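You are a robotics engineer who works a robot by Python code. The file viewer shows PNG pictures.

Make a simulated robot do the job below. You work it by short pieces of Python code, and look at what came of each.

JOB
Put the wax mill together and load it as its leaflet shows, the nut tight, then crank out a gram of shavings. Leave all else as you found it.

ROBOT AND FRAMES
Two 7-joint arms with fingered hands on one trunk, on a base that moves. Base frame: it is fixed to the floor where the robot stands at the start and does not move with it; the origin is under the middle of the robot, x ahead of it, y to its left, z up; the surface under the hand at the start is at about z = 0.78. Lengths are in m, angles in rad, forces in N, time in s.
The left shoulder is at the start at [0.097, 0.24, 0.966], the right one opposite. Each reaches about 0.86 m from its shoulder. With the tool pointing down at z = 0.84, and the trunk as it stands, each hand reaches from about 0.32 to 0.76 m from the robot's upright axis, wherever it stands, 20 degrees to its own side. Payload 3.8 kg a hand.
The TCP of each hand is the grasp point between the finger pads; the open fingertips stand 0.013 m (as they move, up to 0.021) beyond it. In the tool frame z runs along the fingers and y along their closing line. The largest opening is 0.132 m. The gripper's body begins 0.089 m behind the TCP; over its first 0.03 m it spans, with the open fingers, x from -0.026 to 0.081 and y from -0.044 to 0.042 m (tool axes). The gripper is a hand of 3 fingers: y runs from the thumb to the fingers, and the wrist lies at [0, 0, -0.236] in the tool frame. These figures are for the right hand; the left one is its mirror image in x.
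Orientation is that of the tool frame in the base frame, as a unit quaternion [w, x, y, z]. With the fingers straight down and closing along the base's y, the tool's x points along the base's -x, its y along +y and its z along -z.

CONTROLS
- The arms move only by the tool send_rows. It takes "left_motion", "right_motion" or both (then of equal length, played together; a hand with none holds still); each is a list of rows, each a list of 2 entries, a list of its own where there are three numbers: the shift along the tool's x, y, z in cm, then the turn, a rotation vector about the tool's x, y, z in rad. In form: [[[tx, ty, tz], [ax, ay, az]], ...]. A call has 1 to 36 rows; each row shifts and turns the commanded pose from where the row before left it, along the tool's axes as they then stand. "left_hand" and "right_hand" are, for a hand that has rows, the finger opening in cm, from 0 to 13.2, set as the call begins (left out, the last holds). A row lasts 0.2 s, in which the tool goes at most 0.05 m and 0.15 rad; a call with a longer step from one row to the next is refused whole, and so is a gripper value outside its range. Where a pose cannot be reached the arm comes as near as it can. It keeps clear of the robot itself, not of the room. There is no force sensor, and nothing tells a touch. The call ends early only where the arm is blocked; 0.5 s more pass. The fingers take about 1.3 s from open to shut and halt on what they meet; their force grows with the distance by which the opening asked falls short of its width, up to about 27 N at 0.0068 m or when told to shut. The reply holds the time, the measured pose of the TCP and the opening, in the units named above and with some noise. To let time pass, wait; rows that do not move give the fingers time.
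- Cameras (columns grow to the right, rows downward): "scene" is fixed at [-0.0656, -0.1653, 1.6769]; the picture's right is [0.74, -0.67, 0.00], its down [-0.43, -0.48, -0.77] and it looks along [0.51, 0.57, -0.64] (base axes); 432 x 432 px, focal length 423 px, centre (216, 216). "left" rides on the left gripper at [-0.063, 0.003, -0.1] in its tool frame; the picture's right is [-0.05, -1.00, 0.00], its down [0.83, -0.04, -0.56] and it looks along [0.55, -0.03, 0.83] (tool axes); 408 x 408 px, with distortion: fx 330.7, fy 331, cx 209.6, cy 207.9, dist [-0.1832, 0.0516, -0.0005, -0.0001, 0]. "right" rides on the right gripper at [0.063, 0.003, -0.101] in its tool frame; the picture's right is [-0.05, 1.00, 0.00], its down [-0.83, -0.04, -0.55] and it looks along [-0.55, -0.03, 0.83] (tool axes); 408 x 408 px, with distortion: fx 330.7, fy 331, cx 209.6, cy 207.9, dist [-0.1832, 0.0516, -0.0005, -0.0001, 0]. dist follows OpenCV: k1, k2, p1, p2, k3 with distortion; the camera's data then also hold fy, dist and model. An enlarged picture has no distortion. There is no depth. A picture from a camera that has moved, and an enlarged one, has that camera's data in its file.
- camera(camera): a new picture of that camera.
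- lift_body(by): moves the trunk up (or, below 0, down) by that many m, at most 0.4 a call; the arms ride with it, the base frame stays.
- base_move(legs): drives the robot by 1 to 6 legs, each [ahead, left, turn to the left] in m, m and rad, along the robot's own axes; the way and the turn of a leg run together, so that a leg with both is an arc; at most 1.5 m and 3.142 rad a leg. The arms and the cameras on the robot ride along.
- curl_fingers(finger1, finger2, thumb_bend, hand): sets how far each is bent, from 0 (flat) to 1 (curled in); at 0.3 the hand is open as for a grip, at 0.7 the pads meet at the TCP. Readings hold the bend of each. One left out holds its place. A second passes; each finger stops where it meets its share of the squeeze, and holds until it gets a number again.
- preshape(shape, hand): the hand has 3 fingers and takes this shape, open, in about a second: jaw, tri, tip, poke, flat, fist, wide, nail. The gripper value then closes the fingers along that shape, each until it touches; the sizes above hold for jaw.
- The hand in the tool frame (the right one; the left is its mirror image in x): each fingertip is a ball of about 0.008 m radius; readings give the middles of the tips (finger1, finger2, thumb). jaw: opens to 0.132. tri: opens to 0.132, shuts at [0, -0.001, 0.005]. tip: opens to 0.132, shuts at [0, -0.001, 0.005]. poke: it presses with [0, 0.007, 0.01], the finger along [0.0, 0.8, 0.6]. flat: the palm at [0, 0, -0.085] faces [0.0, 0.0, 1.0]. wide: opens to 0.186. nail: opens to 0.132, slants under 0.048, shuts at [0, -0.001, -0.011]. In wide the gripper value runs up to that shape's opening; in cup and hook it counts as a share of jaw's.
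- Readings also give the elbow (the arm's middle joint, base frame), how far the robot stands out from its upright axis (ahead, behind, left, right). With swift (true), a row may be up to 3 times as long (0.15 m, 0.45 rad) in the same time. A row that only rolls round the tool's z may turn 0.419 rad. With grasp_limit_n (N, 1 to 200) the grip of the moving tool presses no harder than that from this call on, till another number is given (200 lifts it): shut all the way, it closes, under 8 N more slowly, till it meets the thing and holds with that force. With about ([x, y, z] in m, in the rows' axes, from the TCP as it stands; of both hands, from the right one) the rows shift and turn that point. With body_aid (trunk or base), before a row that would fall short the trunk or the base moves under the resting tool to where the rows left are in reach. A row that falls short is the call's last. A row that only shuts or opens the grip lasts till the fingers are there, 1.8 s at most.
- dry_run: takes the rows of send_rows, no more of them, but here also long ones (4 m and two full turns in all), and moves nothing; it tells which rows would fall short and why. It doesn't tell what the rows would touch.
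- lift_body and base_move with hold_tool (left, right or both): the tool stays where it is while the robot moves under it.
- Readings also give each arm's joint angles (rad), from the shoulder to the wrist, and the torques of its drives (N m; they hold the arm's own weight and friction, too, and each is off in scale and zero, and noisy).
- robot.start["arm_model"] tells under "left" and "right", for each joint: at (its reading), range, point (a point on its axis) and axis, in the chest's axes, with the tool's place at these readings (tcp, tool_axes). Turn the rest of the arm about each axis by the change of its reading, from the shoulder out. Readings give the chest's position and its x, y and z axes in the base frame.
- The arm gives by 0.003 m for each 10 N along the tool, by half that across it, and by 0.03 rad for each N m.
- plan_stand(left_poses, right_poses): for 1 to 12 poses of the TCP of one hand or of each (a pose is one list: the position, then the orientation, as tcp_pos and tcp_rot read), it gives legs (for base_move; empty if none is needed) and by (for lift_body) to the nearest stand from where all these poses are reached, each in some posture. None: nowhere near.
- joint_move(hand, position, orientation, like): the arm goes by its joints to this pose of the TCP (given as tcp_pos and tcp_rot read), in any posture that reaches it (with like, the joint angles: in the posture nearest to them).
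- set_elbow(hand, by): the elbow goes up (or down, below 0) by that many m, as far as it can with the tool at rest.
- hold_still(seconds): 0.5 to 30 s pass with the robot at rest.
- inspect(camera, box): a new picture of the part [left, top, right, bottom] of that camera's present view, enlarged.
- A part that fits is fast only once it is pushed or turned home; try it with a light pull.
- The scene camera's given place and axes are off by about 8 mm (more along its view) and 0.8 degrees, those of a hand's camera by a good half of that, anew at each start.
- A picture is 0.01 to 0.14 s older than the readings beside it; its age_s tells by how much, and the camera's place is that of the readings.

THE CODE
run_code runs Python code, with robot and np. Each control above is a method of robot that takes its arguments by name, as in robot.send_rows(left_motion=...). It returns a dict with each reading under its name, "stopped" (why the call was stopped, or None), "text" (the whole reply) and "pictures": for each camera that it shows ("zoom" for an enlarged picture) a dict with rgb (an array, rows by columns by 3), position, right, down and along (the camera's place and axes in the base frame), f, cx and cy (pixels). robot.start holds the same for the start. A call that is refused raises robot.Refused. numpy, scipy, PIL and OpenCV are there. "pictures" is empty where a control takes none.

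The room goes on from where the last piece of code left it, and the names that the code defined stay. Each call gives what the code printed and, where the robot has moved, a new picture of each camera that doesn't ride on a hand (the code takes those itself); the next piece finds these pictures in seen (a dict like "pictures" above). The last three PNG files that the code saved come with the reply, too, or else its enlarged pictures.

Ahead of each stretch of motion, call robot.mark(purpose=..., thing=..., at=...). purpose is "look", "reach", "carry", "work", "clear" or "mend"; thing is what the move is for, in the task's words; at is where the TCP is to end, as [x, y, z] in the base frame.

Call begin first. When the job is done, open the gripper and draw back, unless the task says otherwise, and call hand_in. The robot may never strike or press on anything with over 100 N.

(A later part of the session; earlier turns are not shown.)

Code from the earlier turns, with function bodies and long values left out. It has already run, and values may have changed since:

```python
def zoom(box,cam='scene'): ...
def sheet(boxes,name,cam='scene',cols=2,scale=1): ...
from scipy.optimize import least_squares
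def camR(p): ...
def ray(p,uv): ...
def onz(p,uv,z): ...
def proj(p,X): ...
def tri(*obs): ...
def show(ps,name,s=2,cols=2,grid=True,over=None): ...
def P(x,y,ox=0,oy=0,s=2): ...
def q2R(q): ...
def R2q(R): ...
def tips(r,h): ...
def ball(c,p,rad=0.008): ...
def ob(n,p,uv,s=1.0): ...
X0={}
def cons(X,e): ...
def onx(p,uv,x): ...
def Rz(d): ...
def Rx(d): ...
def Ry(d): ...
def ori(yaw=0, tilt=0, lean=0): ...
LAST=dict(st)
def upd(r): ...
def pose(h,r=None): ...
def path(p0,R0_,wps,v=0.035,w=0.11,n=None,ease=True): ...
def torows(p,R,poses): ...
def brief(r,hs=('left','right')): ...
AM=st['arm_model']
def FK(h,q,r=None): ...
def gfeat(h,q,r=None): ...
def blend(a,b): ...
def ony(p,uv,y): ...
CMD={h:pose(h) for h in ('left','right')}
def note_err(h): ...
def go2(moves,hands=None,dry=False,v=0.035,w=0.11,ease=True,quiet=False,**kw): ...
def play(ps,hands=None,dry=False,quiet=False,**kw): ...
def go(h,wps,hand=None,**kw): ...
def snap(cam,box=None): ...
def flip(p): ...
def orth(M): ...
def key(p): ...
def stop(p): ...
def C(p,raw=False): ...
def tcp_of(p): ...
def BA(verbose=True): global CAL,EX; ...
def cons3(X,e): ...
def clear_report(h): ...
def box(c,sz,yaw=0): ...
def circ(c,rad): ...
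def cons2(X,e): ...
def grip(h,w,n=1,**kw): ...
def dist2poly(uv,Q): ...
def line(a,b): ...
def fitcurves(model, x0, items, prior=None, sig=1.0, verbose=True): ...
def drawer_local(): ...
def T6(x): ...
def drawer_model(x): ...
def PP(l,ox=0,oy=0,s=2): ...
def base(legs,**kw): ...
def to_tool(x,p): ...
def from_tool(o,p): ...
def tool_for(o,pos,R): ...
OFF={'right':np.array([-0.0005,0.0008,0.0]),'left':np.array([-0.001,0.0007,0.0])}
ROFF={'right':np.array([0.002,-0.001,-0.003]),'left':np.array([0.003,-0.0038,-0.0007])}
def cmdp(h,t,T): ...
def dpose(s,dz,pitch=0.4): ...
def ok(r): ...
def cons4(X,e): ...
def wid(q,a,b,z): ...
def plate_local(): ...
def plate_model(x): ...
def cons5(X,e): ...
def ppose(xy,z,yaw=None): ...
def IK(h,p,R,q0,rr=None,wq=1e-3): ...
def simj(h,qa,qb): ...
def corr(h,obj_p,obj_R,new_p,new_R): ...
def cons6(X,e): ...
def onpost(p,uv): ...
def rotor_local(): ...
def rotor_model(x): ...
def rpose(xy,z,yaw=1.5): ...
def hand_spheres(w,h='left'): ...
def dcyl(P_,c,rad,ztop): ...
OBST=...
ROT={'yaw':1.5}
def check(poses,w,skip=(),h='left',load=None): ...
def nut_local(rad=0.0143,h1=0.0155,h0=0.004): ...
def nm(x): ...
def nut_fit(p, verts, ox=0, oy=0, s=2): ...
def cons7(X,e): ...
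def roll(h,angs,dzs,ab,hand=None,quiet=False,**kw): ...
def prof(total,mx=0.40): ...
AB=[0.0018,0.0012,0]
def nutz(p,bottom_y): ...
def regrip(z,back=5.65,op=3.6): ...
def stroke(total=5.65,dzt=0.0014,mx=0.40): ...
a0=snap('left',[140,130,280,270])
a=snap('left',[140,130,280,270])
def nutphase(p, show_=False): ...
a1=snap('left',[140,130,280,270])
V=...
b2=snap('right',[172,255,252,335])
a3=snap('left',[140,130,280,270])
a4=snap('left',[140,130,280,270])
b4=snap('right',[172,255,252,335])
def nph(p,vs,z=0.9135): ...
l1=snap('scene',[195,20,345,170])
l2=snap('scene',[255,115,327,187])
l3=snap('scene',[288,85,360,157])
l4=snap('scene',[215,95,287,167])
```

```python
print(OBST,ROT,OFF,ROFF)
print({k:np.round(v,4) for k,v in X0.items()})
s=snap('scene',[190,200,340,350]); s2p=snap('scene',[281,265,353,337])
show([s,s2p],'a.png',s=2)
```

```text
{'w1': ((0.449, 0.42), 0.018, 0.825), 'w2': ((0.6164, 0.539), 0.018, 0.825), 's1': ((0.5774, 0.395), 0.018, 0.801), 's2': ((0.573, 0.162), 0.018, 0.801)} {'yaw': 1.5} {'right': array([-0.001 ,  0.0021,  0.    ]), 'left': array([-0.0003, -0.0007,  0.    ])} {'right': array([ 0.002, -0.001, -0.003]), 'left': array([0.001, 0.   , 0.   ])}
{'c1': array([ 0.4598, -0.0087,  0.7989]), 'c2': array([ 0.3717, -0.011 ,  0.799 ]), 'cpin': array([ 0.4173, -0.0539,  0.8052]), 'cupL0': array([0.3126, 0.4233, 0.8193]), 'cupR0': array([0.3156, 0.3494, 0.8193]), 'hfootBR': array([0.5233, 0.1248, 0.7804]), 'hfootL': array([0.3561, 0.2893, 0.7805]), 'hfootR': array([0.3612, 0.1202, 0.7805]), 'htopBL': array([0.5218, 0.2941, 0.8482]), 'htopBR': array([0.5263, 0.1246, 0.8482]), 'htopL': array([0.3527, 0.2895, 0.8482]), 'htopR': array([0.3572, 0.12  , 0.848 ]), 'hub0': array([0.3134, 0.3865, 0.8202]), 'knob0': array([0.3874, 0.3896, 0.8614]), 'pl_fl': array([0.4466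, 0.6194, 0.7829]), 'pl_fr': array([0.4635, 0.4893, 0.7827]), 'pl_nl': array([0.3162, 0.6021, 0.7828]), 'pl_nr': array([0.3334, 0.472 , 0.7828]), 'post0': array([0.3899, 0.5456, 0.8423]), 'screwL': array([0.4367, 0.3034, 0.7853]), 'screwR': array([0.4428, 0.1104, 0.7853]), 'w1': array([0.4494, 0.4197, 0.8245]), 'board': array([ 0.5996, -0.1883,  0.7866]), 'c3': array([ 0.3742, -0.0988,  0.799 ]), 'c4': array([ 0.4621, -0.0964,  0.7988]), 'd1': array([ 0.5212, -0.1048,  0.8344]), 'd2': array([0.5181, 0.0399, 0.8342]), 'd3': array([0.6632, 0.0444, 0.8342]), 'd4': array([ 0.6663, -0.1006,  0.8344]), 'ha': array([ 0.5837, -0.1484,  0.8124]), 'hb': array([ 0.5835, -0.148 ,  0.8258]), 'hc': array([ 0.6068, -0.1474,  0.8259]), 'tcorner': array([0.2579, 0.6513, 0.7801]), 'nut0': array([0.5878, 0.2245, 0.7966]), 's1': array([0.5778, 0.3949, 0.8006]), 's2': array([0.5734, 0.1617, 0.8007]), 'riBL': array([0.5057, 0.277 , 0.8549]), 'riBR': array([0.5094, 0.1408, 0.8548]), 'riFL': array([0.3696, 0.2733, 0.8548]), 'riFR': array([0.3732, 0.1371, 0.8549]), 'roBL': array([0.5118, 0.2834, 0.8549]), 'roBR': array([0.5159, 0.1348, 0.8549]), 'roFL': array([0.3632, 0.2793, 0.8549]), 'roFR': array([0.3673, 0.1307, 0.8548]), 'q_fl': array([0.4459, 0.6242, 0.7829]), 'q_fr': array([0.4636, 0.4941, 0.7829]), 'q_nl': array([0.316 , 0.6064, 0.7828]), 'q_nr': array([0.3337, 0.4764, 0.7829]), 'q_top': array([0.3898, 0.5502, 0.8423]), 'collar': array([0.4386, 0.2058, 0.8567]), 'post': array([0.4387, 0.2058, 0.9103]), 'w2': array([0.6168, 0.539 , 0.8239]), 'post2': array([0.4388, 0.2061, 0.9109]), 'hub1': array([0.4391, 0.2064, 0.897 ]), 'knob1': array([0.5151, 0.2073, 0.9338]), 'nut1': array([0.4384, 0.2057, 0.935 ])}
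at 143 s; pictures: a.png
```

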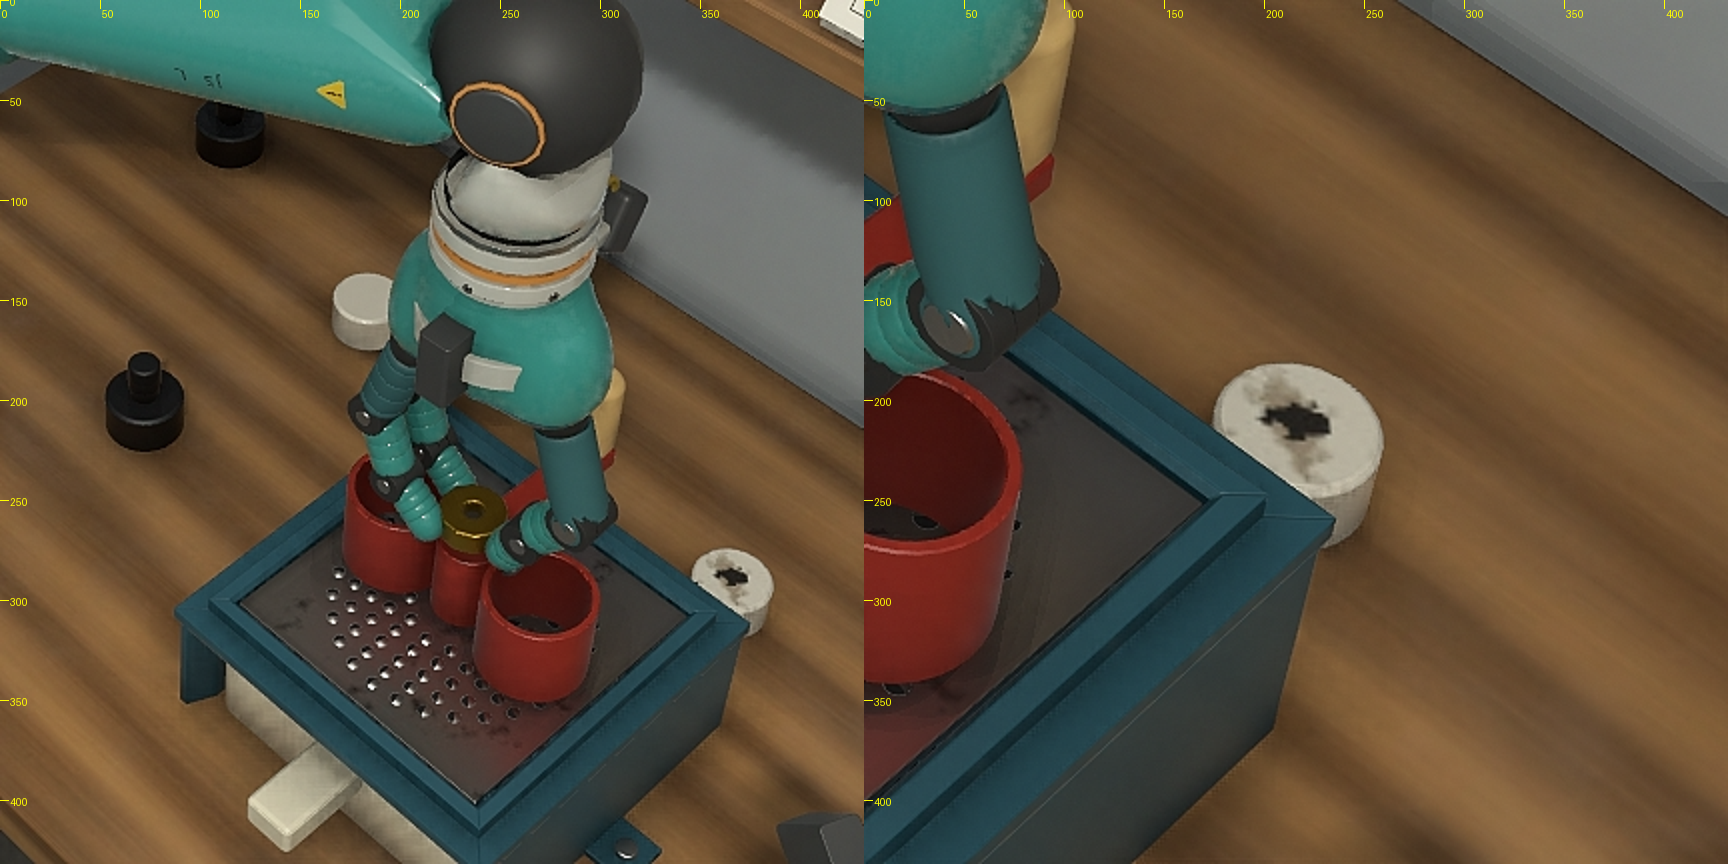

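```python
OBST['nut']=((0.4388,0.2061),0.0135,0.914)
S1=np.array([0.5778,0.3949]); S2=np.array([0.5734,0.1617])
AS=np.array([0.0012,0.001,0])   # where a round thing's centre sits in the tool frame
def over(c,z,R,ab=AS): 
    p=np.r_[c[:2],z]-R@ab; p[2]=z; return cmdp('left',p,R)
p0,R0=CMD['left']
wp=[(p0+[0,0.004,0.022],ori(5)),((0.438,0.27,0.938),ori(25)),((0.450,0.355,0.885),ori(55)),((0.52,0.388,0.850),ori(78)),over(S1,0.835,ori(90))]
ps=path(p0,R0,wp); check(ps,0.052,skip=('post',)); r=play({'left':ps},dry=True)
q=np.array(LAST['left_joint angles'])
for p,R in ps[::3]+[ps[-1]]:
    q,e=IK('left',p,R,q); print(p.round(3),q.round(2),round(e,4),FK('left',q)[2][3].round(3))
# at the cups
for c in [(0.438,0.243),(0.440,0.169)]:
    for y in (70,90,110):
        print(c,y,end=' '); check([over(np.array(c),0.9125,ori(y))],0.046,skip=('post','table'))
```

```text
{'shelf': (0.01, 11), 'cups': (0.016, 0), 'w1': (0.021, 12), 's1': (0.024, 15), 'nut': (0.01, 2)}
17 every row is in reach
left fingertips at the last pose, as now bent (base frame): [[0.561, 0.409, 0.829], [0.563, 0.385, 0.83], [0.595, 0.397, 0.83]]
[0.44  0.207 0.926] [ 2.4   1.31 -1.3   1.95 -1.15  1.73 -0.29] 0.0 [0.312 0.471 1.102]
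[0.438 0.249 0.938] [ 2.42  1.43 -1.31  1.95 -1.13  1.77 -0.14] 0.0 [0.285 0.496 1.104]
[0.44  0.306 0.925] [ 2.39  1.57 -1.35  1.96 -1.16  1.76  0.02] 0.0 [0.25  0.527 1.094]
[0.45  0.354 0.886] [ 2.31  1.68 -1.41  1.95 -1.23  1.68  0.18] 0.0 [0.224 0.546 1.081]
[0.497 0.382 0.858] [ 2.25  1.62 -1.47  1.77 -1.3   1.62  0.34] 0.0 [0.243 0.538 1.072]
[0.569 0.396 0.837] [ 2.21  1.44 -1.51  1.43 -1.33  1.59  0.45] 0.0 [0.292 0.507 1.062]
[0.579 0.397 0.835] [ 2.21  1.41 -1.51  1.38 -1.34  1.58  0.45] 0.0 [0.299 0.501 1.06 ]
(0.438, 0.243) 70 {'shelf': (0.023, 0), 'knob': (0.014, 0), 'cups': (0.005, 0), 'nut': (0.019, 0)}
(0.438, 0.243) 90 {'shelf': (0.023, 0), 'knob': (0.024, 0), 'cups': (0.005, 0), 'nut': (0.019, 0)}
(0.438, 0.243) 110 {'shelf': (0.023, 0), 'cups': (0.004, 0), 'nut': (0.008, 0)}
(0.44, 0.169) 70 {'shelf': (0.023, 0), 'cups': (0.005, 0), 'nut': (0.004, 0)}
(0.44, 0.169) 90 {'shelf': (0.023, 0), 'knob': (0.022, 0), 'cups': (0.005, 0), 'nut': (0.015, 0)}
(0.44, 0.169) 110 {'shelf': (0.023, 0), 'knob': (0.013, 0), 'cups': (0.004, 0), 'nut': (0.018, 0)}
at 143 s; pictures: scene
```

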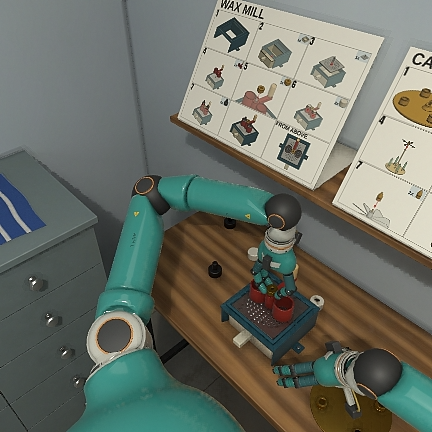

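```python
wp=[(p0+[0,0.004,0.022],ori(5)),((0.440,0.27,0.938),ori(25,0,3)),((0.462,0.352,0.885),ori(55,0,11)),((0.525,0.388,0.852),ori(78,0,8)),over(S1,0.835,ori(90))]
ps=path(p0,R0,wp); check(ps,0.052,skip=('post',)); r=play({'left':ps},dry=True)
assert ok(r)
robot.mark(purpose='clear',thing='nut',at=[0.4388,0.2061,0.9138])
grip('left',5.0,quiet=True)
print(LAST['left_grip_width'],LAST['left_fingertips'])
bn=snap('right',[172,255,252,335]); an_=snap('left'); 
robot.mark(purpose='reach',thing='wax slug',at=[0.5778,0.3949,0.8005])
r=play({'left':ps})
a=snap('left'); b=snap('right',[80,150,330,400]); b2=snap('right',[172,255,252,335])
show([C(a),C(an_),C(b),C(b2)],'a.png',s=2,over=[circ(np.r_[S1,0.8006],0.018),circ(np.array([0.438,0.243,0.896]),0.0232),circ(np.array([0.440,0.169,0.896]),0.0232)])
```

```text
{'shelf': (0.02, 12), 'cups': (0.016, 0), 'w1': (0.022, 12), 's1': (0.025, 16), 'nut': (0.01, 2)}
17 every row is in reach
left fingertips at the last pose, as now bent (base frame): [[0.561, 0.409, 0.829], [0.563, 0.385, 0.83], [0.595, 0.397, 0.83]]
0.0504 [[-0.0117, 0.0328, 0.0067], [0.0123, 0.0334, 0.005], [-0.0006, -0.0334, 0.0037]]
t 148.2 stopped None
  left [0.5796 0.3967 0.8345] z [ 0.0014 -0.0042 -1.    ] x [-0.0028 -1.      0.0042] w 0.0508 el [0.3004, 0.5016, 1.0574] 
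    q [2.204, 1.408, -1.501, 1.381, -1.337, 1.588, 0.452] tau [13.31, 2.77, 5.78, -1.62, -0.07, -0.09, -0.01]
    err [ 0.0005 -0.0001 -0.0005 -0.0032 -0.0014 -0.0028] tau resid [-0.4 -0.2 -0.7 -0.3 -0.1 -0.1 -0. ]
at 148 s; pictures: scene, a.png
```

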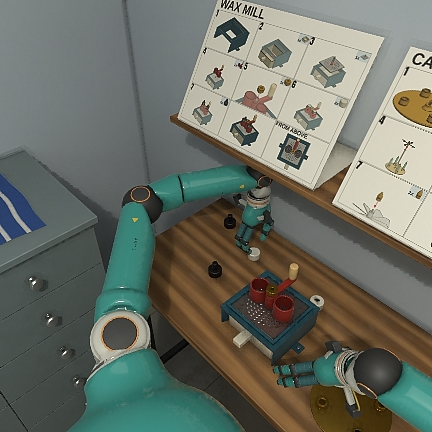

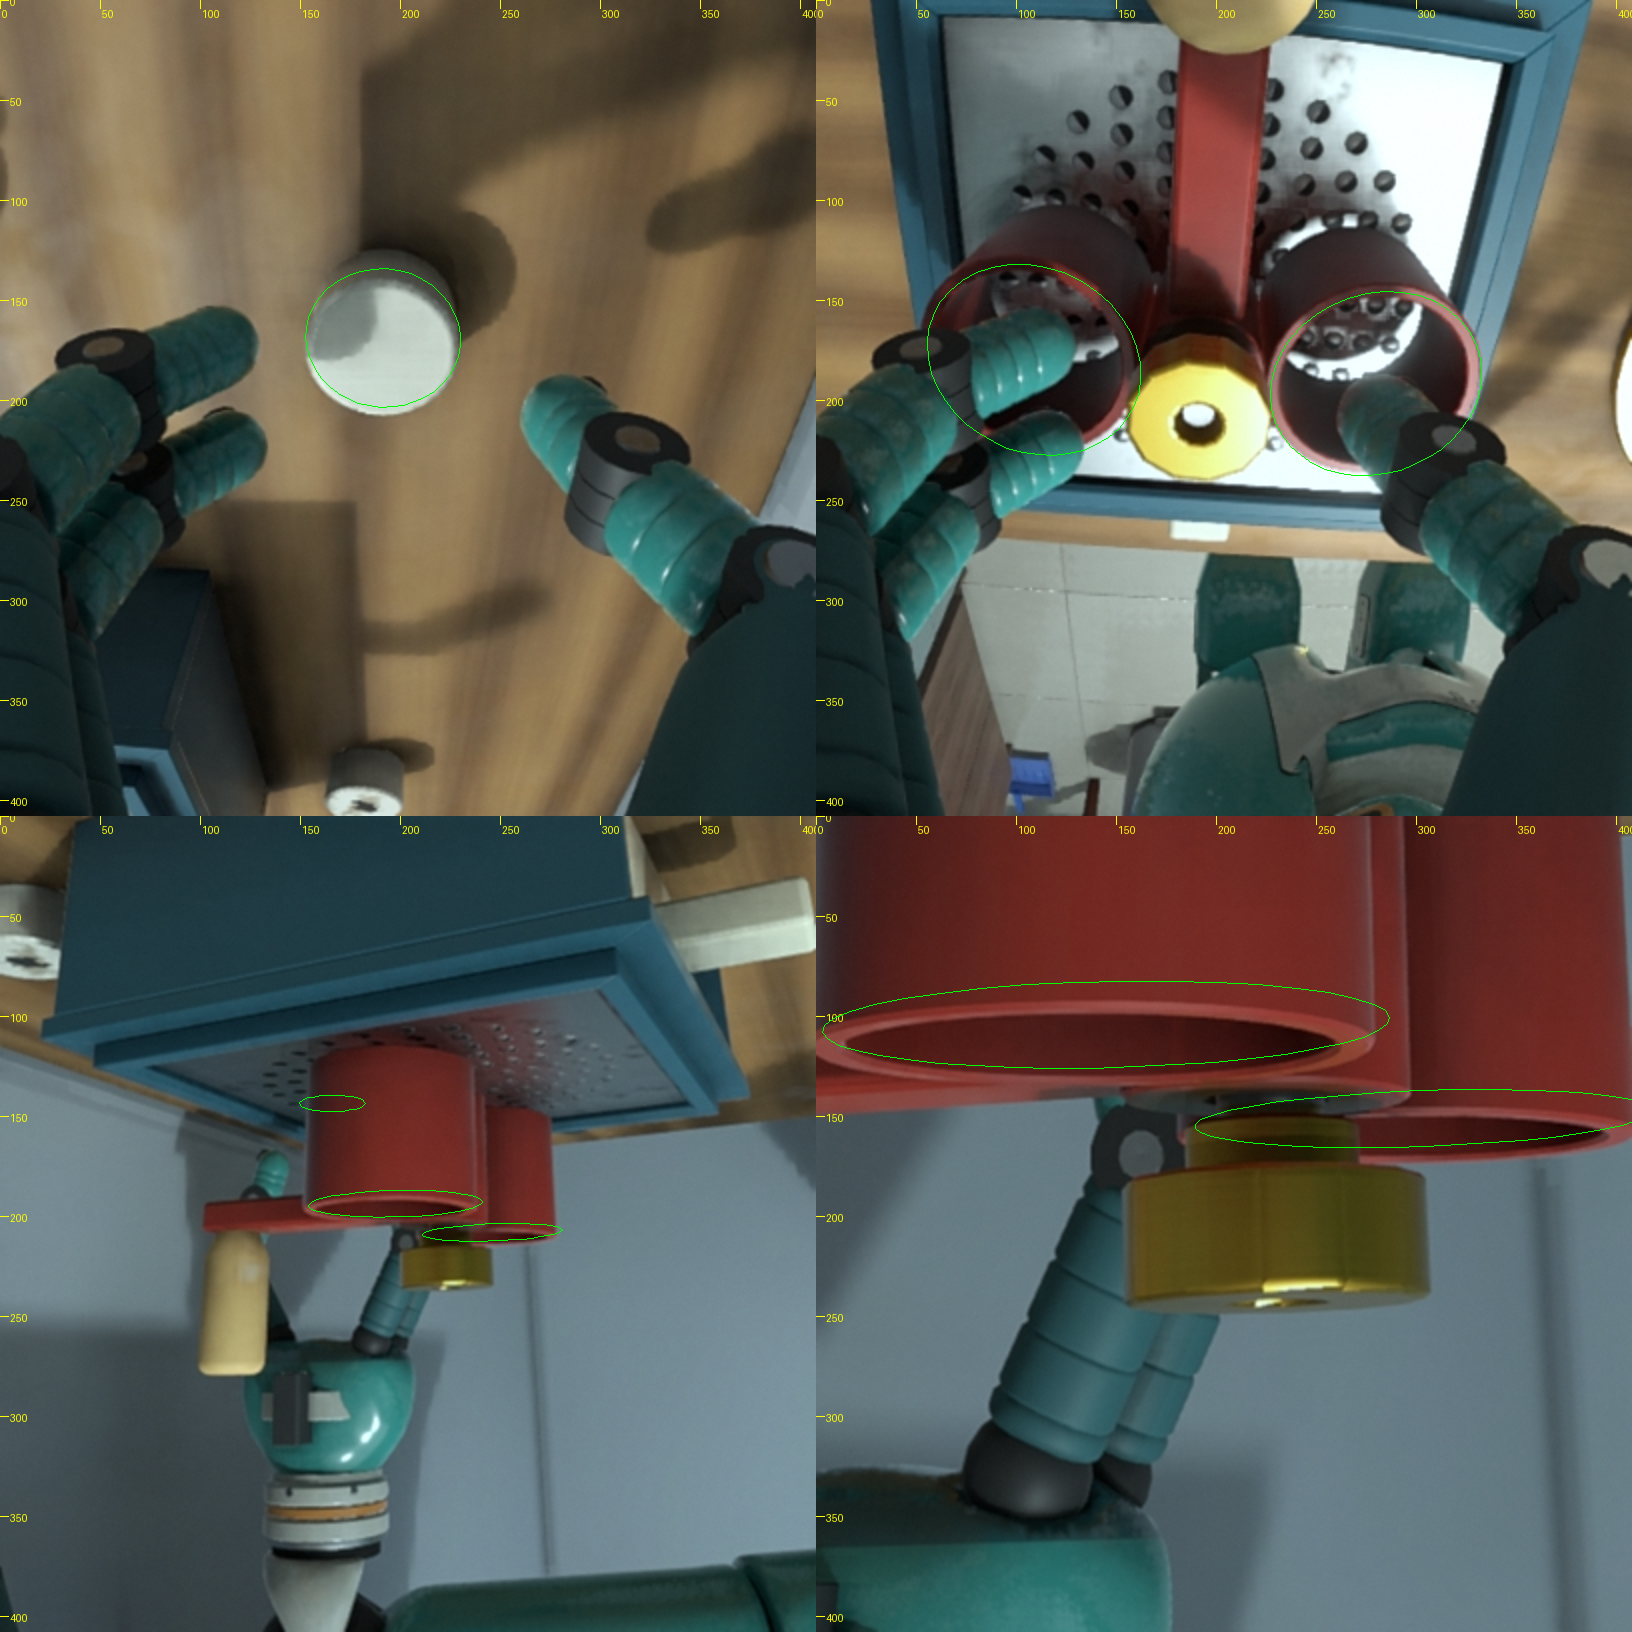

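```python
pc=C(a); print(onz(pc,P(382,347),0.8006), onz(C(a,raw=True),P(382,347),0.8006))
S1=np.array([0.5777,0.3934])
robot.mark(purpose='reach',thing='wax slug',at=[0.5777,0.3934,0.801])
go('left',[over(S1,0.8010,ori(90))],v=0.015)
a=snap('left',[100,100,300,300])
r=grip('left',0.0,grasp_limit_n=8)
print(LAST['left_fingertips'],LAST['left_grip_width'])
a2=snap('left',[100,100,300,300]); s=snap('scene',[217,212,289,284])
show([C(a),C(a2),s],'a.png',s=1.5,cols=3,over=[circ(np.r_[S1,0.8006],0.018)])
```

```text
[0.5776 0.3936 0.8006] [0.5776 0.3936 0.8006]
t 149.5 stopped None
  left [0.5806 0.3952 0.8016] z [ 0.0042 -0.0042 -1.    ] x [-0.0028 -1.      0.0042] w 0.0508 el [0.3013, 0.5058, 1.0459] 
    q [2.143, 1.407, -1.508, 1.41, -1.354, 1.517, 0.466] tau [13.61, 3.22, 6.46, -2.1, -0.04, -0.05, -0.01]
    err [ 0.0016 -0.0001  0.0006 -0.0032 -0.0042 -0.0028] tau resid [-0.1 -0.4 -0.1 -0.8 -0.  -0.  -0. ]
t 151.0 stopped None
  left [0.58   0.395  0.8015] z [ 0.0028 -0.0028 -1.    ] x [-0.0028 -1.      0.0028] w 0.0302 el [0.3013, 0.5058, 1.0459] 
    q [2.142, 1.407, -1.508, 1.412, -1.356, 1.515, 0.466] tau [13.56, 2.53, 6.09, -2.13, 0.02, -0.02, -0.03]
    err [ 0.001  -0.0003  0.0005 -0.0018 -0.0028 -0.0028] tau resid [-0.1 -1.1 -0.5 -0.8  0.  -0.  -0. ]
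[[-0.0121, 0.0206, 0.0051], [0.0121, 0.0225, 0.0042], [0.0, -0.0242, 0.0043]] 0.0302
at 151 s; pictures: scene, a.png
```

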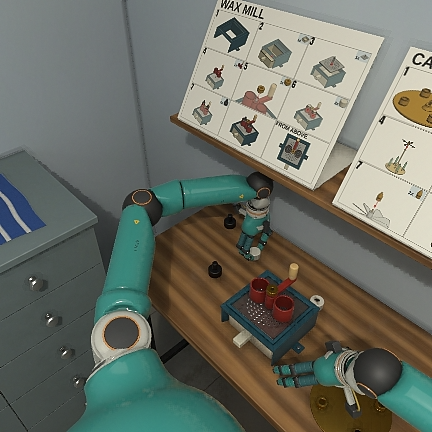

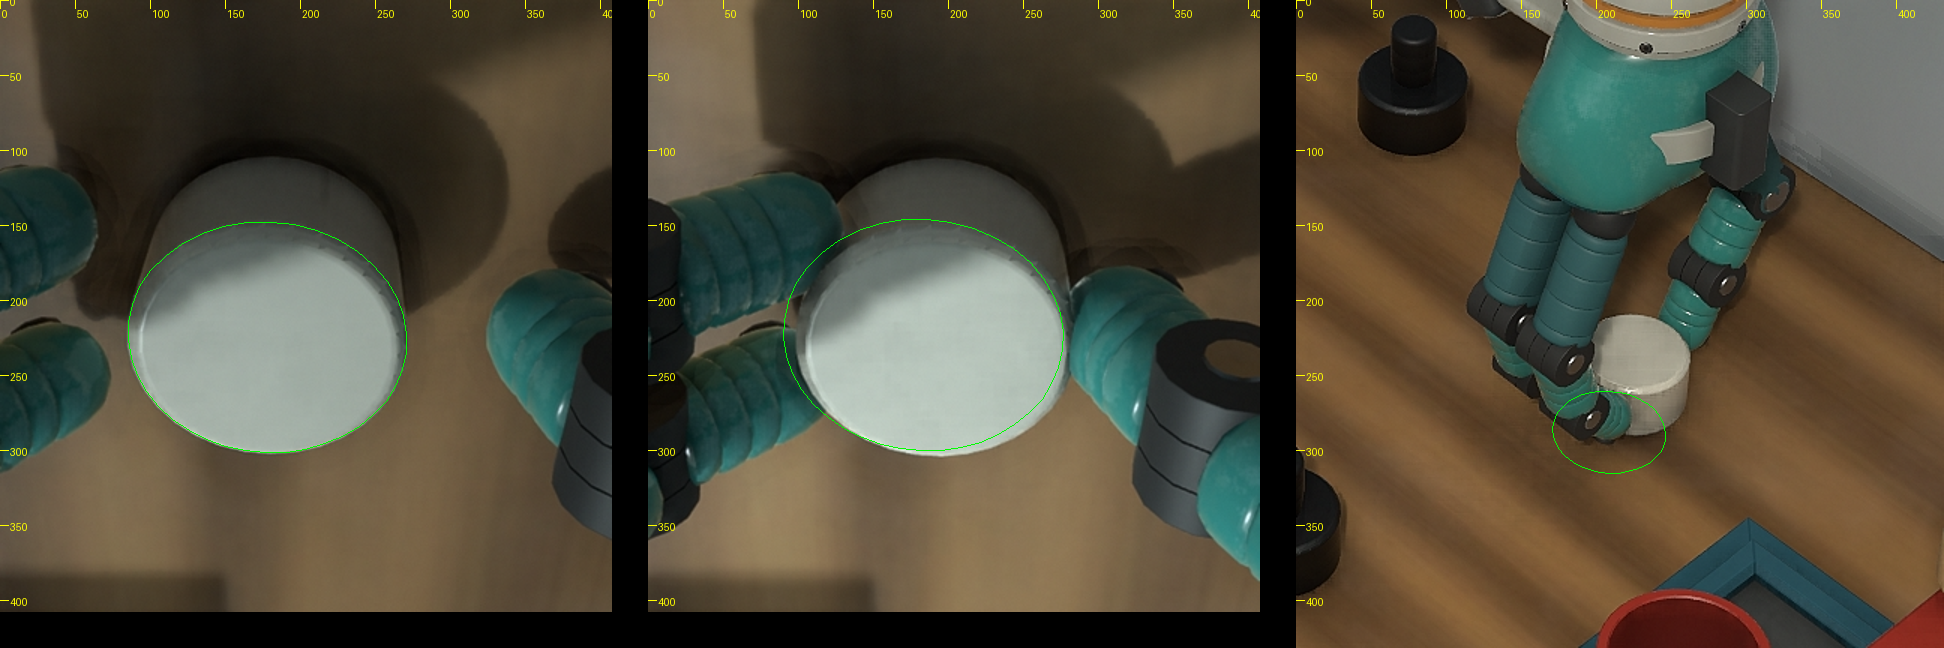

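```python
def fitcirc(p,pts,z,s=2,ox=0,oy=0):
    pc=C(p); q=np.array([onz(pc,P(x,y,ox,oy,s),z) for x,y in pts])[:,:2]
    A=np.c_[2*q,np.ones(len(q))]; so=np.linalg.lstsq(A,(q**2).sum(1),rcond=None)[0]; c=so[:2]; return c,np.sqrt(so[2]+c@c)
c,rr=fitcirc(a2,[(797,340),(820,285),(930,228),(1030,265),(1068,350),(1030,425),(940,456),(850,428)],0.7995,1.5,648,0)
t,T=tcp_of(a2); AS1=T.T@(np.r_[c,0.8006]-t); print(c,rr,AS1)
LOAD=np.array([[AS1[0]+0.011*np.cos(u),AS1[1]+0.011*np.sin(u),0.0135,0.0085] for u in np.arange(0,6.28,0.5)])
CL=np.array([0.4380,0.2432]); CR=np.array([0.4398,0.1690])
A1=np.r_[AS1[:2],0]
p0,R0=CMD['left']
wp=[(p0+[-0.003,0,0.03],ori(90)),((0.525,0.372,0.866),ori(90,0,10)),((0.470,0.330,0.908),ori(90,0,11)),((0.443,0.272,0.929),ori(90,0,2)),over(CL,0.925,ori(90),A1)]
ps=path(p0,R0,wp); check(ps,0.031,skip=('post','s1','table'),load=LOAD); r=play({'left':ps},dry=True)
assert ok(r)
robot.mark(purpose='carry',thing='wax slug',at=[0.438,0.2432,0.9135])
r=play({'left':ps}); del OBST['s1']
a=snap('left',[100,100,300,300]); b=snap('right',[172,255,272,355]); s=snap('scene',[230,255,302,327])
show([C(a),C(b),C(s)],'a.png',s=1.5,cols=3,over=[circ(np.r_[CL,0.896],0.0232),circ(np.r_[CL,0.896],0.0205)])
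```

```text
[0.5791 0.3916] 0.01778120075830223 [0.0033 0.0003 0.0007]
{'shelf': (0.009, 3), 'cups': (0.006, 9), 'nut': (0.005, 9)}
10 every row is in reach
left fingertips at the last pose, as now bent (base frame): [[0.418, 0.259, 0.919], [0.416, 0.235, 0.919], [0.463, 0.247, 0.92]]
t 153.4 stopped None
  left [0.4379 0.2462 0.9239] z [-0.0028  0.0057 -1.    ] x [-0.     -1.     -0.0057] w 0.029 el [0.2874, 0.4965, 1.102] 
    q [2.428, 1.426, -1.351, 1.974, -1.134, 1.733, 1.121] tau [11.18, 0.35, 5.55, -3.17, 0.01, -0.1, -0.07]
    err [-0.0007 -0.001  -0.0011  0.0067  0.0028 -0.    ] tau resid [-0.  -0.6 -0.4 -0.8  0.  -0.1 -0.1]
at 153 s; pictures: scene, a.png
```

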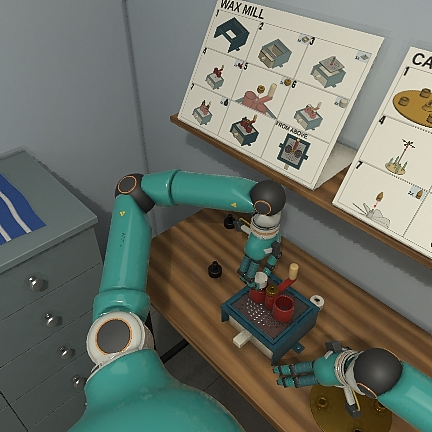

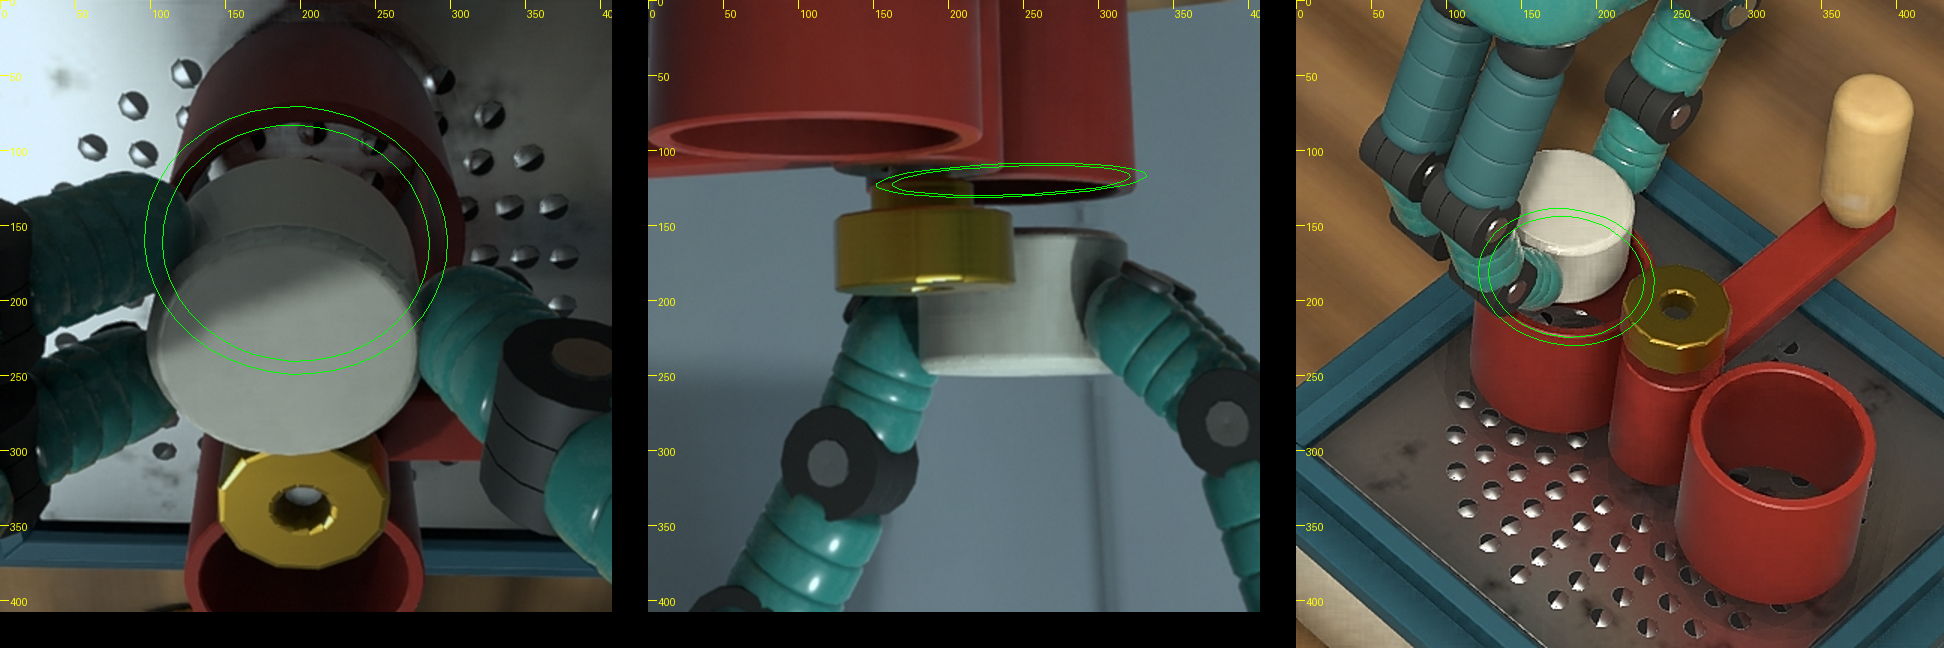

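```python
a=snap('left',[130,115,270,255]); b=snap('right',[200,280,268,348])
a_=dict(C(a)); a_['rgb']=np.clip(a['rgb'].astype(float)*1.7,0,255).astype(np.uint8)
show([a_,C(b)],'a.png',s=2,cols=2)
print(tcp_of(a)[0], C(b)['right'],C(b)['along'],C(b)['position'])
```

```text
[0.4379 0.2461 0.9244] [-0.923   0.3839  0.0267] [ 0.3517  0.8696 -0.3465] [ 0.3314 -0.075   0.9359]
at 153 s; pictures: a.png
```

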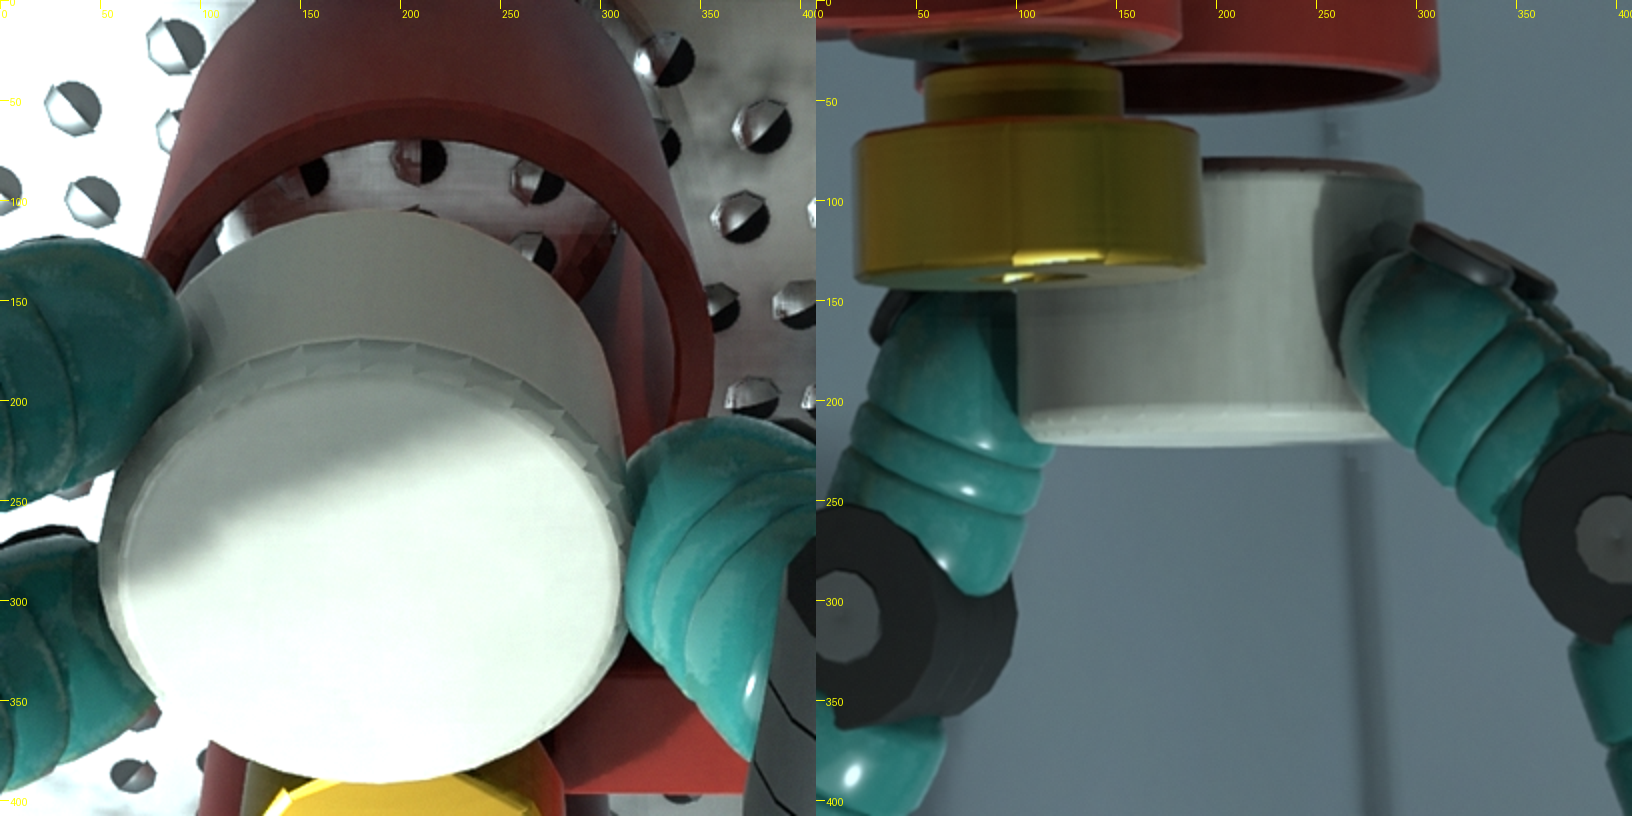

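```python
def fitfix(p,pts,z,r,s=2,ox=0,oy=0):
    pc=C(p); q=np.array([onz(pc,P(x,y,ox,oy,s),z) for x,y in pts])[:,:2]
    c0,r0=fitcirc(p,pts,z,s,ox,oy)
    so=least_squares(lambda c:np.linalg.norm(q-c,axis=1)-r,c0); return so.x.round(4),'free',c0.round(4),round(r0,4)
t,T=tcp_of(a)
print('cup in',fitfix(a,[(186,275),(230,210),(300,162),(410,138),(520,158),(600,205),(655,275),(678,370)],0.8965,0.0205))
print('cup out',fitfix(a,[(150,255),(220,175),(310,118),(420,97),(530,115),(620,175),(690,270),(713,370)],0.896,0.0232))
print('slug bottom',fitfix(a,[(178,292),(240,243),(310,217),(385,209),(470,224),(540,265),(590,325)],0.8965+0.0078+0.0015,0.0179))
print('slug top',fitfix(a,[(100,560),(130,455),(200,385),(290,347),(380,339),(480,358),(570,415),(622,500),(628,600)],0.8965+0.0078+0.0185,0.0179))
print('hand says',t+T@A1)
```

```text
cup in (array([0.4406, 0.244 ]), 'free', array([0.4407, 0.2444]), np.float64(0.0202))
cup out (array([0.4406, 0.2441]), 'free', array([0.4407, 0.2444]), np.float64(0.023))
slug bottom (array([0.4375, 0.245 ]), 'free', array([0.4375, 0.2448]), np.float64(0.0181))
slug top (array([0.4375, 0.2436]), 'free', array([0.4375, 0.2436]), np.float64(0.0179))
hand says [0.4376 0.2429 0.9244]
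at 153 s; pictures: none, as the robot has not moved
```

```python
p0,R0=CMD['left']
robot.mark(purpose='carry',thing='wax slug',at=[0.4412,0.2457,0.912])
d=np.array([0.0033,-0.0005,0])
play({'left':[(p0+d*0.7+[0,0,-0.0015],R0),(p0+d+[0,0,-0.004],R0),(p0+d+[0,0,-0.008],R0),(p0+d+[0,0,-0.0115],R0),(p0+d+[0,0,-0.013],R0)]})
a=snap('left',[130,115,270,255]); b=snap('right',[200,270,268,338])
a_=dict(C(a)); a_['rgb']=np.clip(a['rgb'].astype(float)*1.7,0,255).astype(np.uint8)
show([a_,C(b)],'a.png',s=2,cols=2)
```

```text
t 154.7 stopped None
  left [0.4419 0.2459 0.9118] z [-0.0014  0.0042 -1.    ] x [ 0.0014 -1.     -0.0042] w 0.029 el [0.2851, 0.4957, 1.1009] 
    q [2.435, 1.429, -1.396, 1.981, -1.152, 1.695, 1.11] tau [11.61, 0.05, 5.39, -2.62, -0.01, -0.05, -0.02]
    err [-0.     -0.0008 -0.0002  0.0052  0.0014  0.0014] tau resid [ 0.4 -0.9 -0.6 -0.3 -0.  -0.  -0. ]
at 155 s; pictures: scene, a.png
```

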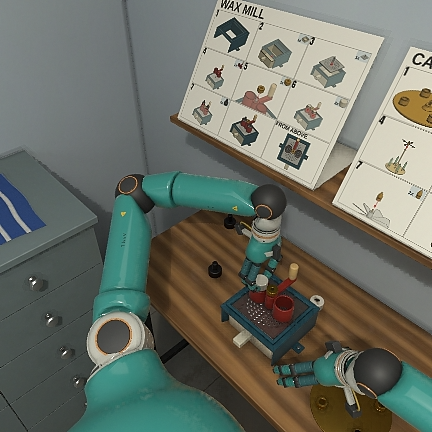

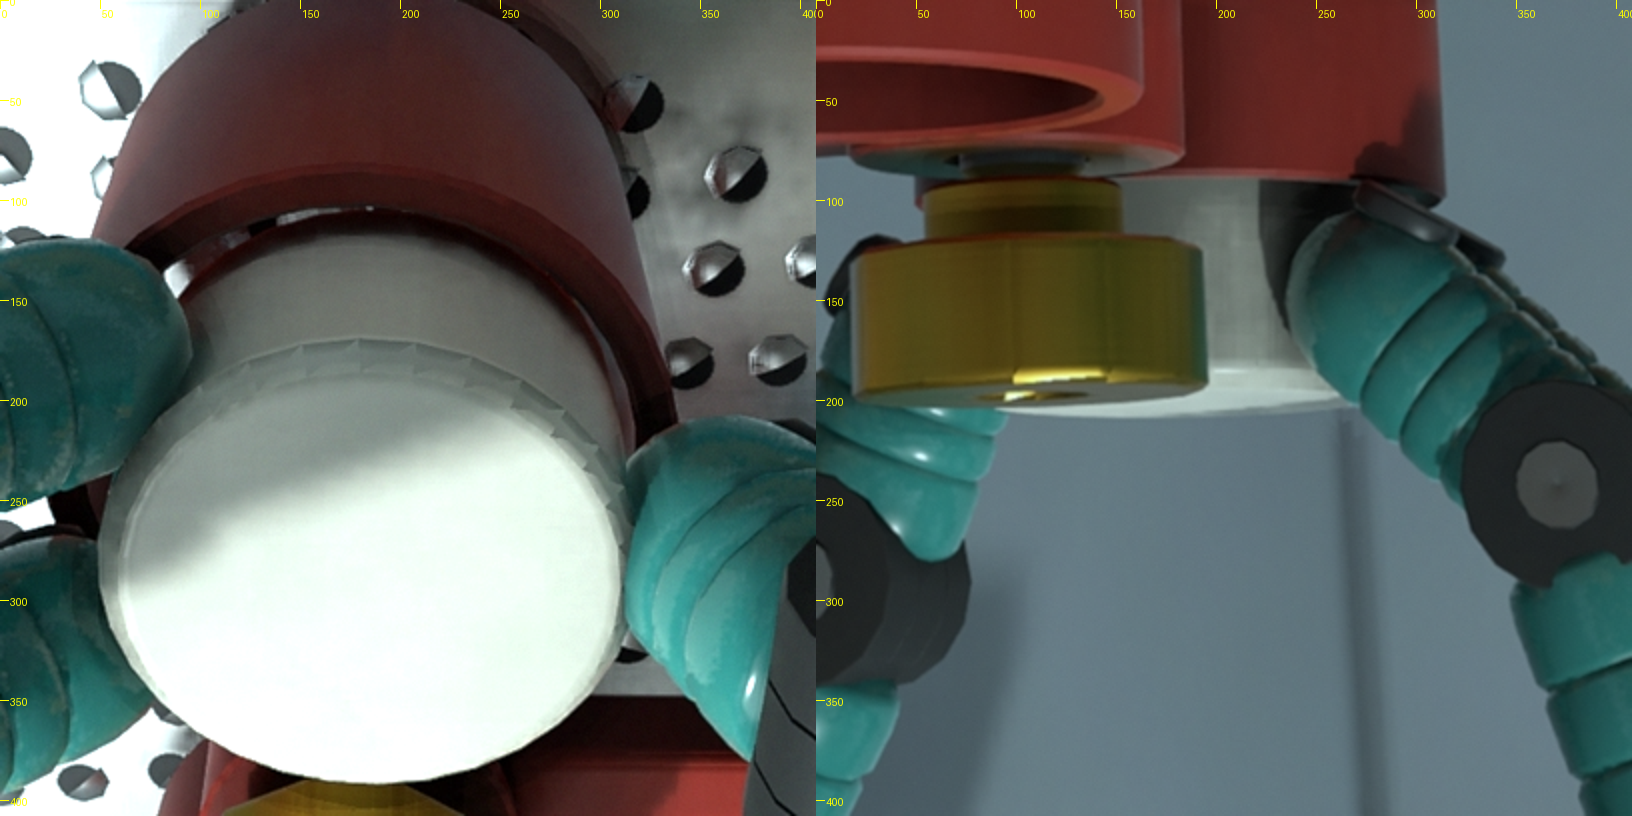

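```python
robot.mark(purpose='clear',thing='wax slug',at=[0.4412,0.2457,0.912])
grip('left',4.8,quiet=True,grasp_limit_n=200)
a=snap('left',[110,60,310,260]); s=snap('scene',[230,255,302,327]); b=snap('right',[80,150,330,400])
a_=dict(C(a)); a_['rgb']=np.clip(a['rgb'].astype(float)*1.5,0,255).astype(np.uint8)
show([a_,s],'a.png',s=2,cols=2); print(LAST['left_grip_width'])
```

```text
0.0474
at 156 s; pictures: scene, a.png
```

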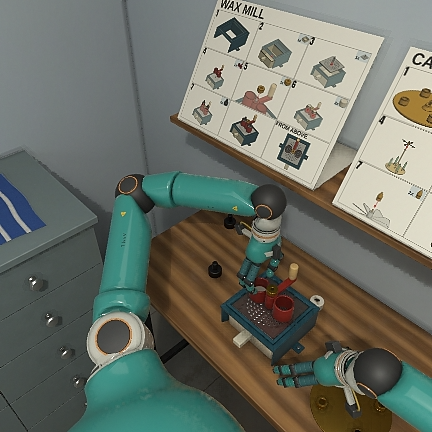

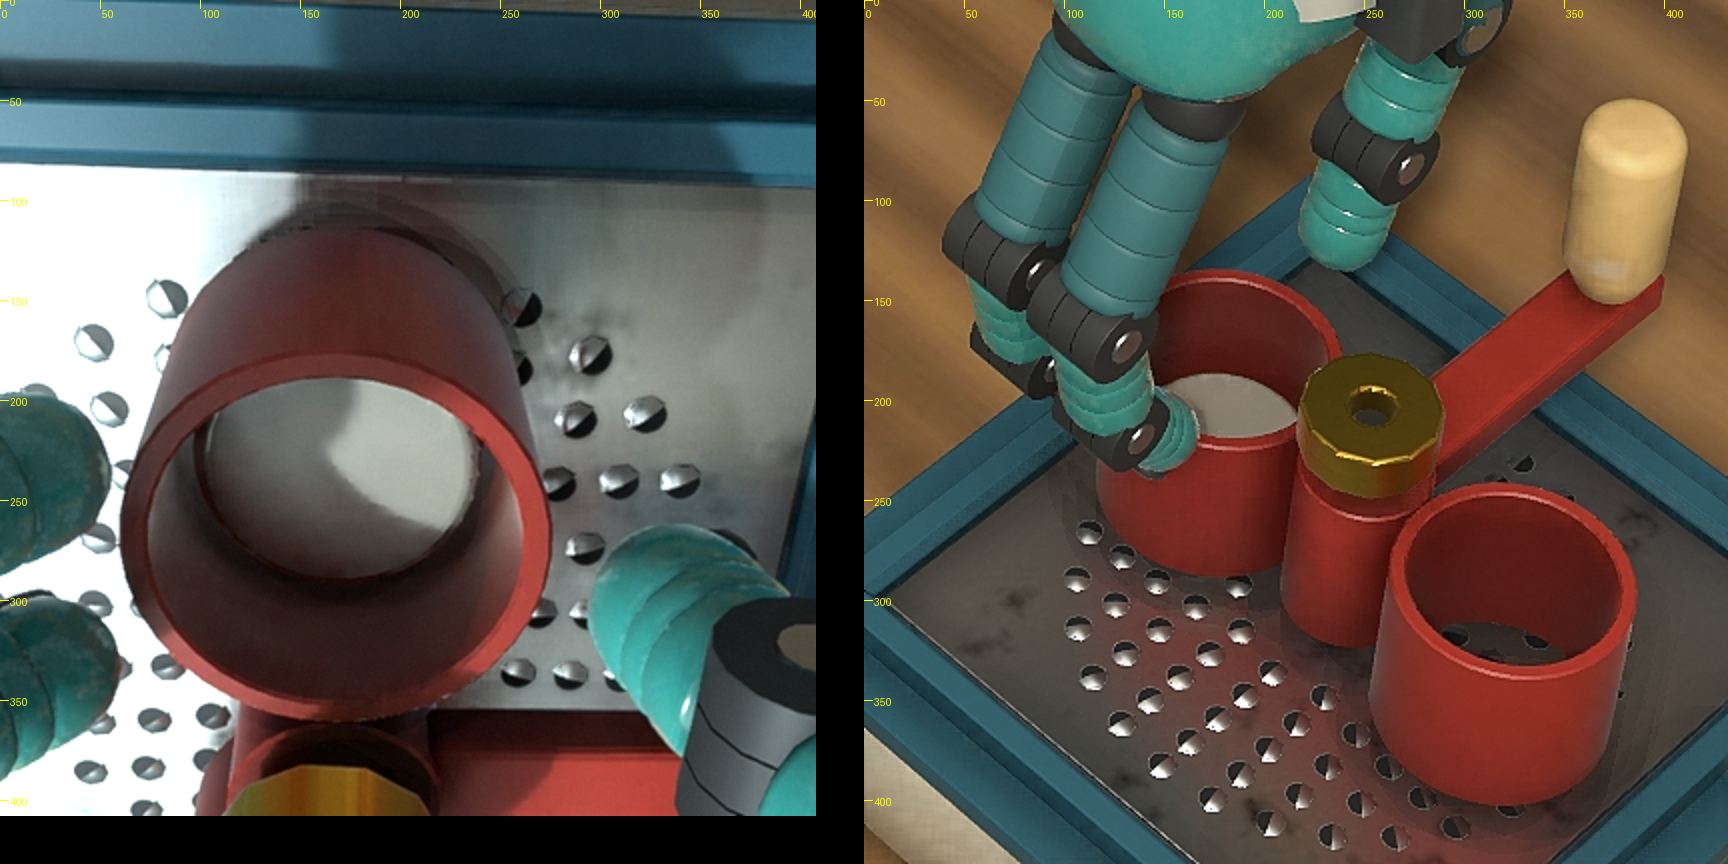

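```python
def armcheck(ps,h='left',q=None,verbose=False):
    q=np.array(LAST[h+'_joint angles']) if q is None else q; mn=9; qs=[]
    for p,R in ps:
        q,e=IK(h,p,R,q); pts=FK(h,q)[2]; qs.append(q)
        seg=[pts[3]+(pts[5]-pts[3])*t for t in np.linspace(0,1,11)]
        d=min(np.hypot(max(0.505-0.027*(c[1]-0.22)-c[0],0),max(1.148-c[2],0)) for c in seg); mn=min(mn,d)
        if verbose: print(p.round(3),q.round(2),round(e,4),pts[3].round(3),round(d,3))
    qs=np.array(qs); print('forearm axis to shelf',round(mn,3),'q min',qs.min(0).round(2),'max',qs.max(0).round(2)); return qs
for y in (0,15,30,45,60):
    print(y,end=' '); check([over(S2,0.801,ori(y))],0.05,skip=('post','table','s2'))
p0,R0=CMD['left']
wp=[(p0+[-0.002,-0.002,0.022],ori(90,0,2)),((0.445,0.19,0.937),ori(90,0,14)),((0.475,0.15,0.92),ori(85,0,24)),((0.525,0.14,0.895),ori(65,0,26)),((0.566,0.15,0.862),ori(38,0,12)),over(S2,0.835,ori(25))]
ps=path(p0,R0,wp); check(ps,0.05,skip=('post',)); armcheck(ps,verbose=True); r=play({'left':ps},dry=True); print(np.array(AM['left']['range']).round(2))
```

```text
0 {'housing': (0.027, 0), 'knob': (0.027, 0)}
15 {'housing': (0.014, 0), 'knob': (0.015, 0)}
30 {'housing': (0.004, 0), 'knob': (0.006, 0)}
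45 {'housing': (-0.005, 0), 'knob': (0.004, 0)}
60 {'housing': (-0.011, 0), 'knob': (0.004, 0)}
{'shelf': (0.009, 12), 'housing': (-0.002, 12), 'knob': (-0.002, 12), 'cups': (-0.008, 6), 's2': (0.024, 17), 'nut': (0.005, 3)}
[0.441 0.246 0.925] [ 2.46  1.43 -1.38  1.98 -1.14  1.71  1.12] 0.0 [0.285 0.498 1.104] 0.067
[0.44  0.241 0.935] [ 2.49  1.43 -1.37  2.01 -1.16  1.71  1.15] 0.0 [0.283 0.498 1.109] 0.081
[0.442 0.211 0.937] [ 2.51  1.38 -1.36  2.07 -1.22  1.65  1.26] 0.0 [0.293 0.485 1.116] 0.104
[0.448 0.182 0.936] [ 2.53  1.31 -1.36  2.12 -1.31  1.61  1.36] 0.0 [0.306 0.468 1.122] 0.122
[0.465 0.157 0.926] [ 2.52  1.24 -1.38  2.14 -1.43  1.57  1.39] 0.0 [0.321 0.449 1.122] 0.127
[0.482 0.148 0.916] [ 2.5   1.2  -1.4   2.13 -1.53  1.54  1.35] 0.0 [0.33  0.441 1.117] 0.123
[0.498 0.143 0.909] [ 2.48  1.18 -1.41  2.09 -1.57  1.52  1.23] 0.0 [0.336 0.436 1.113] 0.111
[0.513 0.141 0.902] [ 2.46  1.16 -1.43  2.06 -1.6   1.49  1.1 ] 0.0 [0.341 0.431 1.108] 0.101
[0.526 0.14  0.895] [ 2.44  1.15 -1.44  2.03 -1.63  1.47  0.98] 0.0 [0.345 0.429 1.104] 0.094
[0.536 0.141 0.888] [ 2.42  1.14 -1.45  1.96 -1.6   1.46  0.83] 0.0 [0.348 0.427 1.099] 0.077
[0.545 0.142 0.882] [ 2.4   1.12 -1.45  1.89 -1.56  1.46  0.67] 0.0 [0.352 0.423 1.094] 0.062
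[0.554 0.144 0.876] [ 2.39  1.1  -1.45  1.82 -1.53  1.46  0.52] 0.0 [0.356 0.419 1.089] 0.053
[0.561 0.147 0.869] [ 2.37  1.08 -1.45  1.75 -1.49  1.48  0.38] 0.0 [0.361 0.414 1.085] 0.051
[0.566 0.15  0.862] [ 2.36  1.06 -1.45  1.68 -1.47  1.5   0.24] 0.0 [0.366 0.408 1.08 ] 0.055
[0.57  0.153 0.854] [ 2.33  1.04 -1.45  1.6  -1.42  1.52  0.1 ] 0.0 [0.37  0.403 1.073] 0.06
[0.573 0.157 0.845] [ 2.31  1.01 -1.45  1.52 -1.38  1.55 -0.04] 0.0 [0.375 0.396 1.066] 0.067
[0.575 0.161 0.838] [ 2.29  0.99 -1.45  1.46 -1.35  1.58 -0.14] 0.0 [0.379 0.391 1.06 ] 0.074
[0.575 0.162 0.835] [ 2.29  0.98 -1.45  1.44 -1.34  1.59 -0.18] 0.0 [0.381 0.389 1.058] 0.077
forearm axis to shelf 0.051 q min [ 2.29  0.98 -1.45  1.44 -1.63  1.46 -0.18] max [ 2.53  1.43 -1.36  2.14 -1.14  1.71  1.39]
18 every row is in reach
left fingertips at the last pose, as now bent (base frame): [[0.573, 0.195, 0.83], [0.551, 0.186, 0.83], [0.589, 0.132, 0.831]]
[[-1.15  2.97]
 [-0.4   2.57]
 [-2.57  2.57]
 [ 0.03  2.51]
 [-2.86  2.86]
 [-2.01  2.01]
 [-3.    3.  ]]
at 156 s; pictures: scene
```

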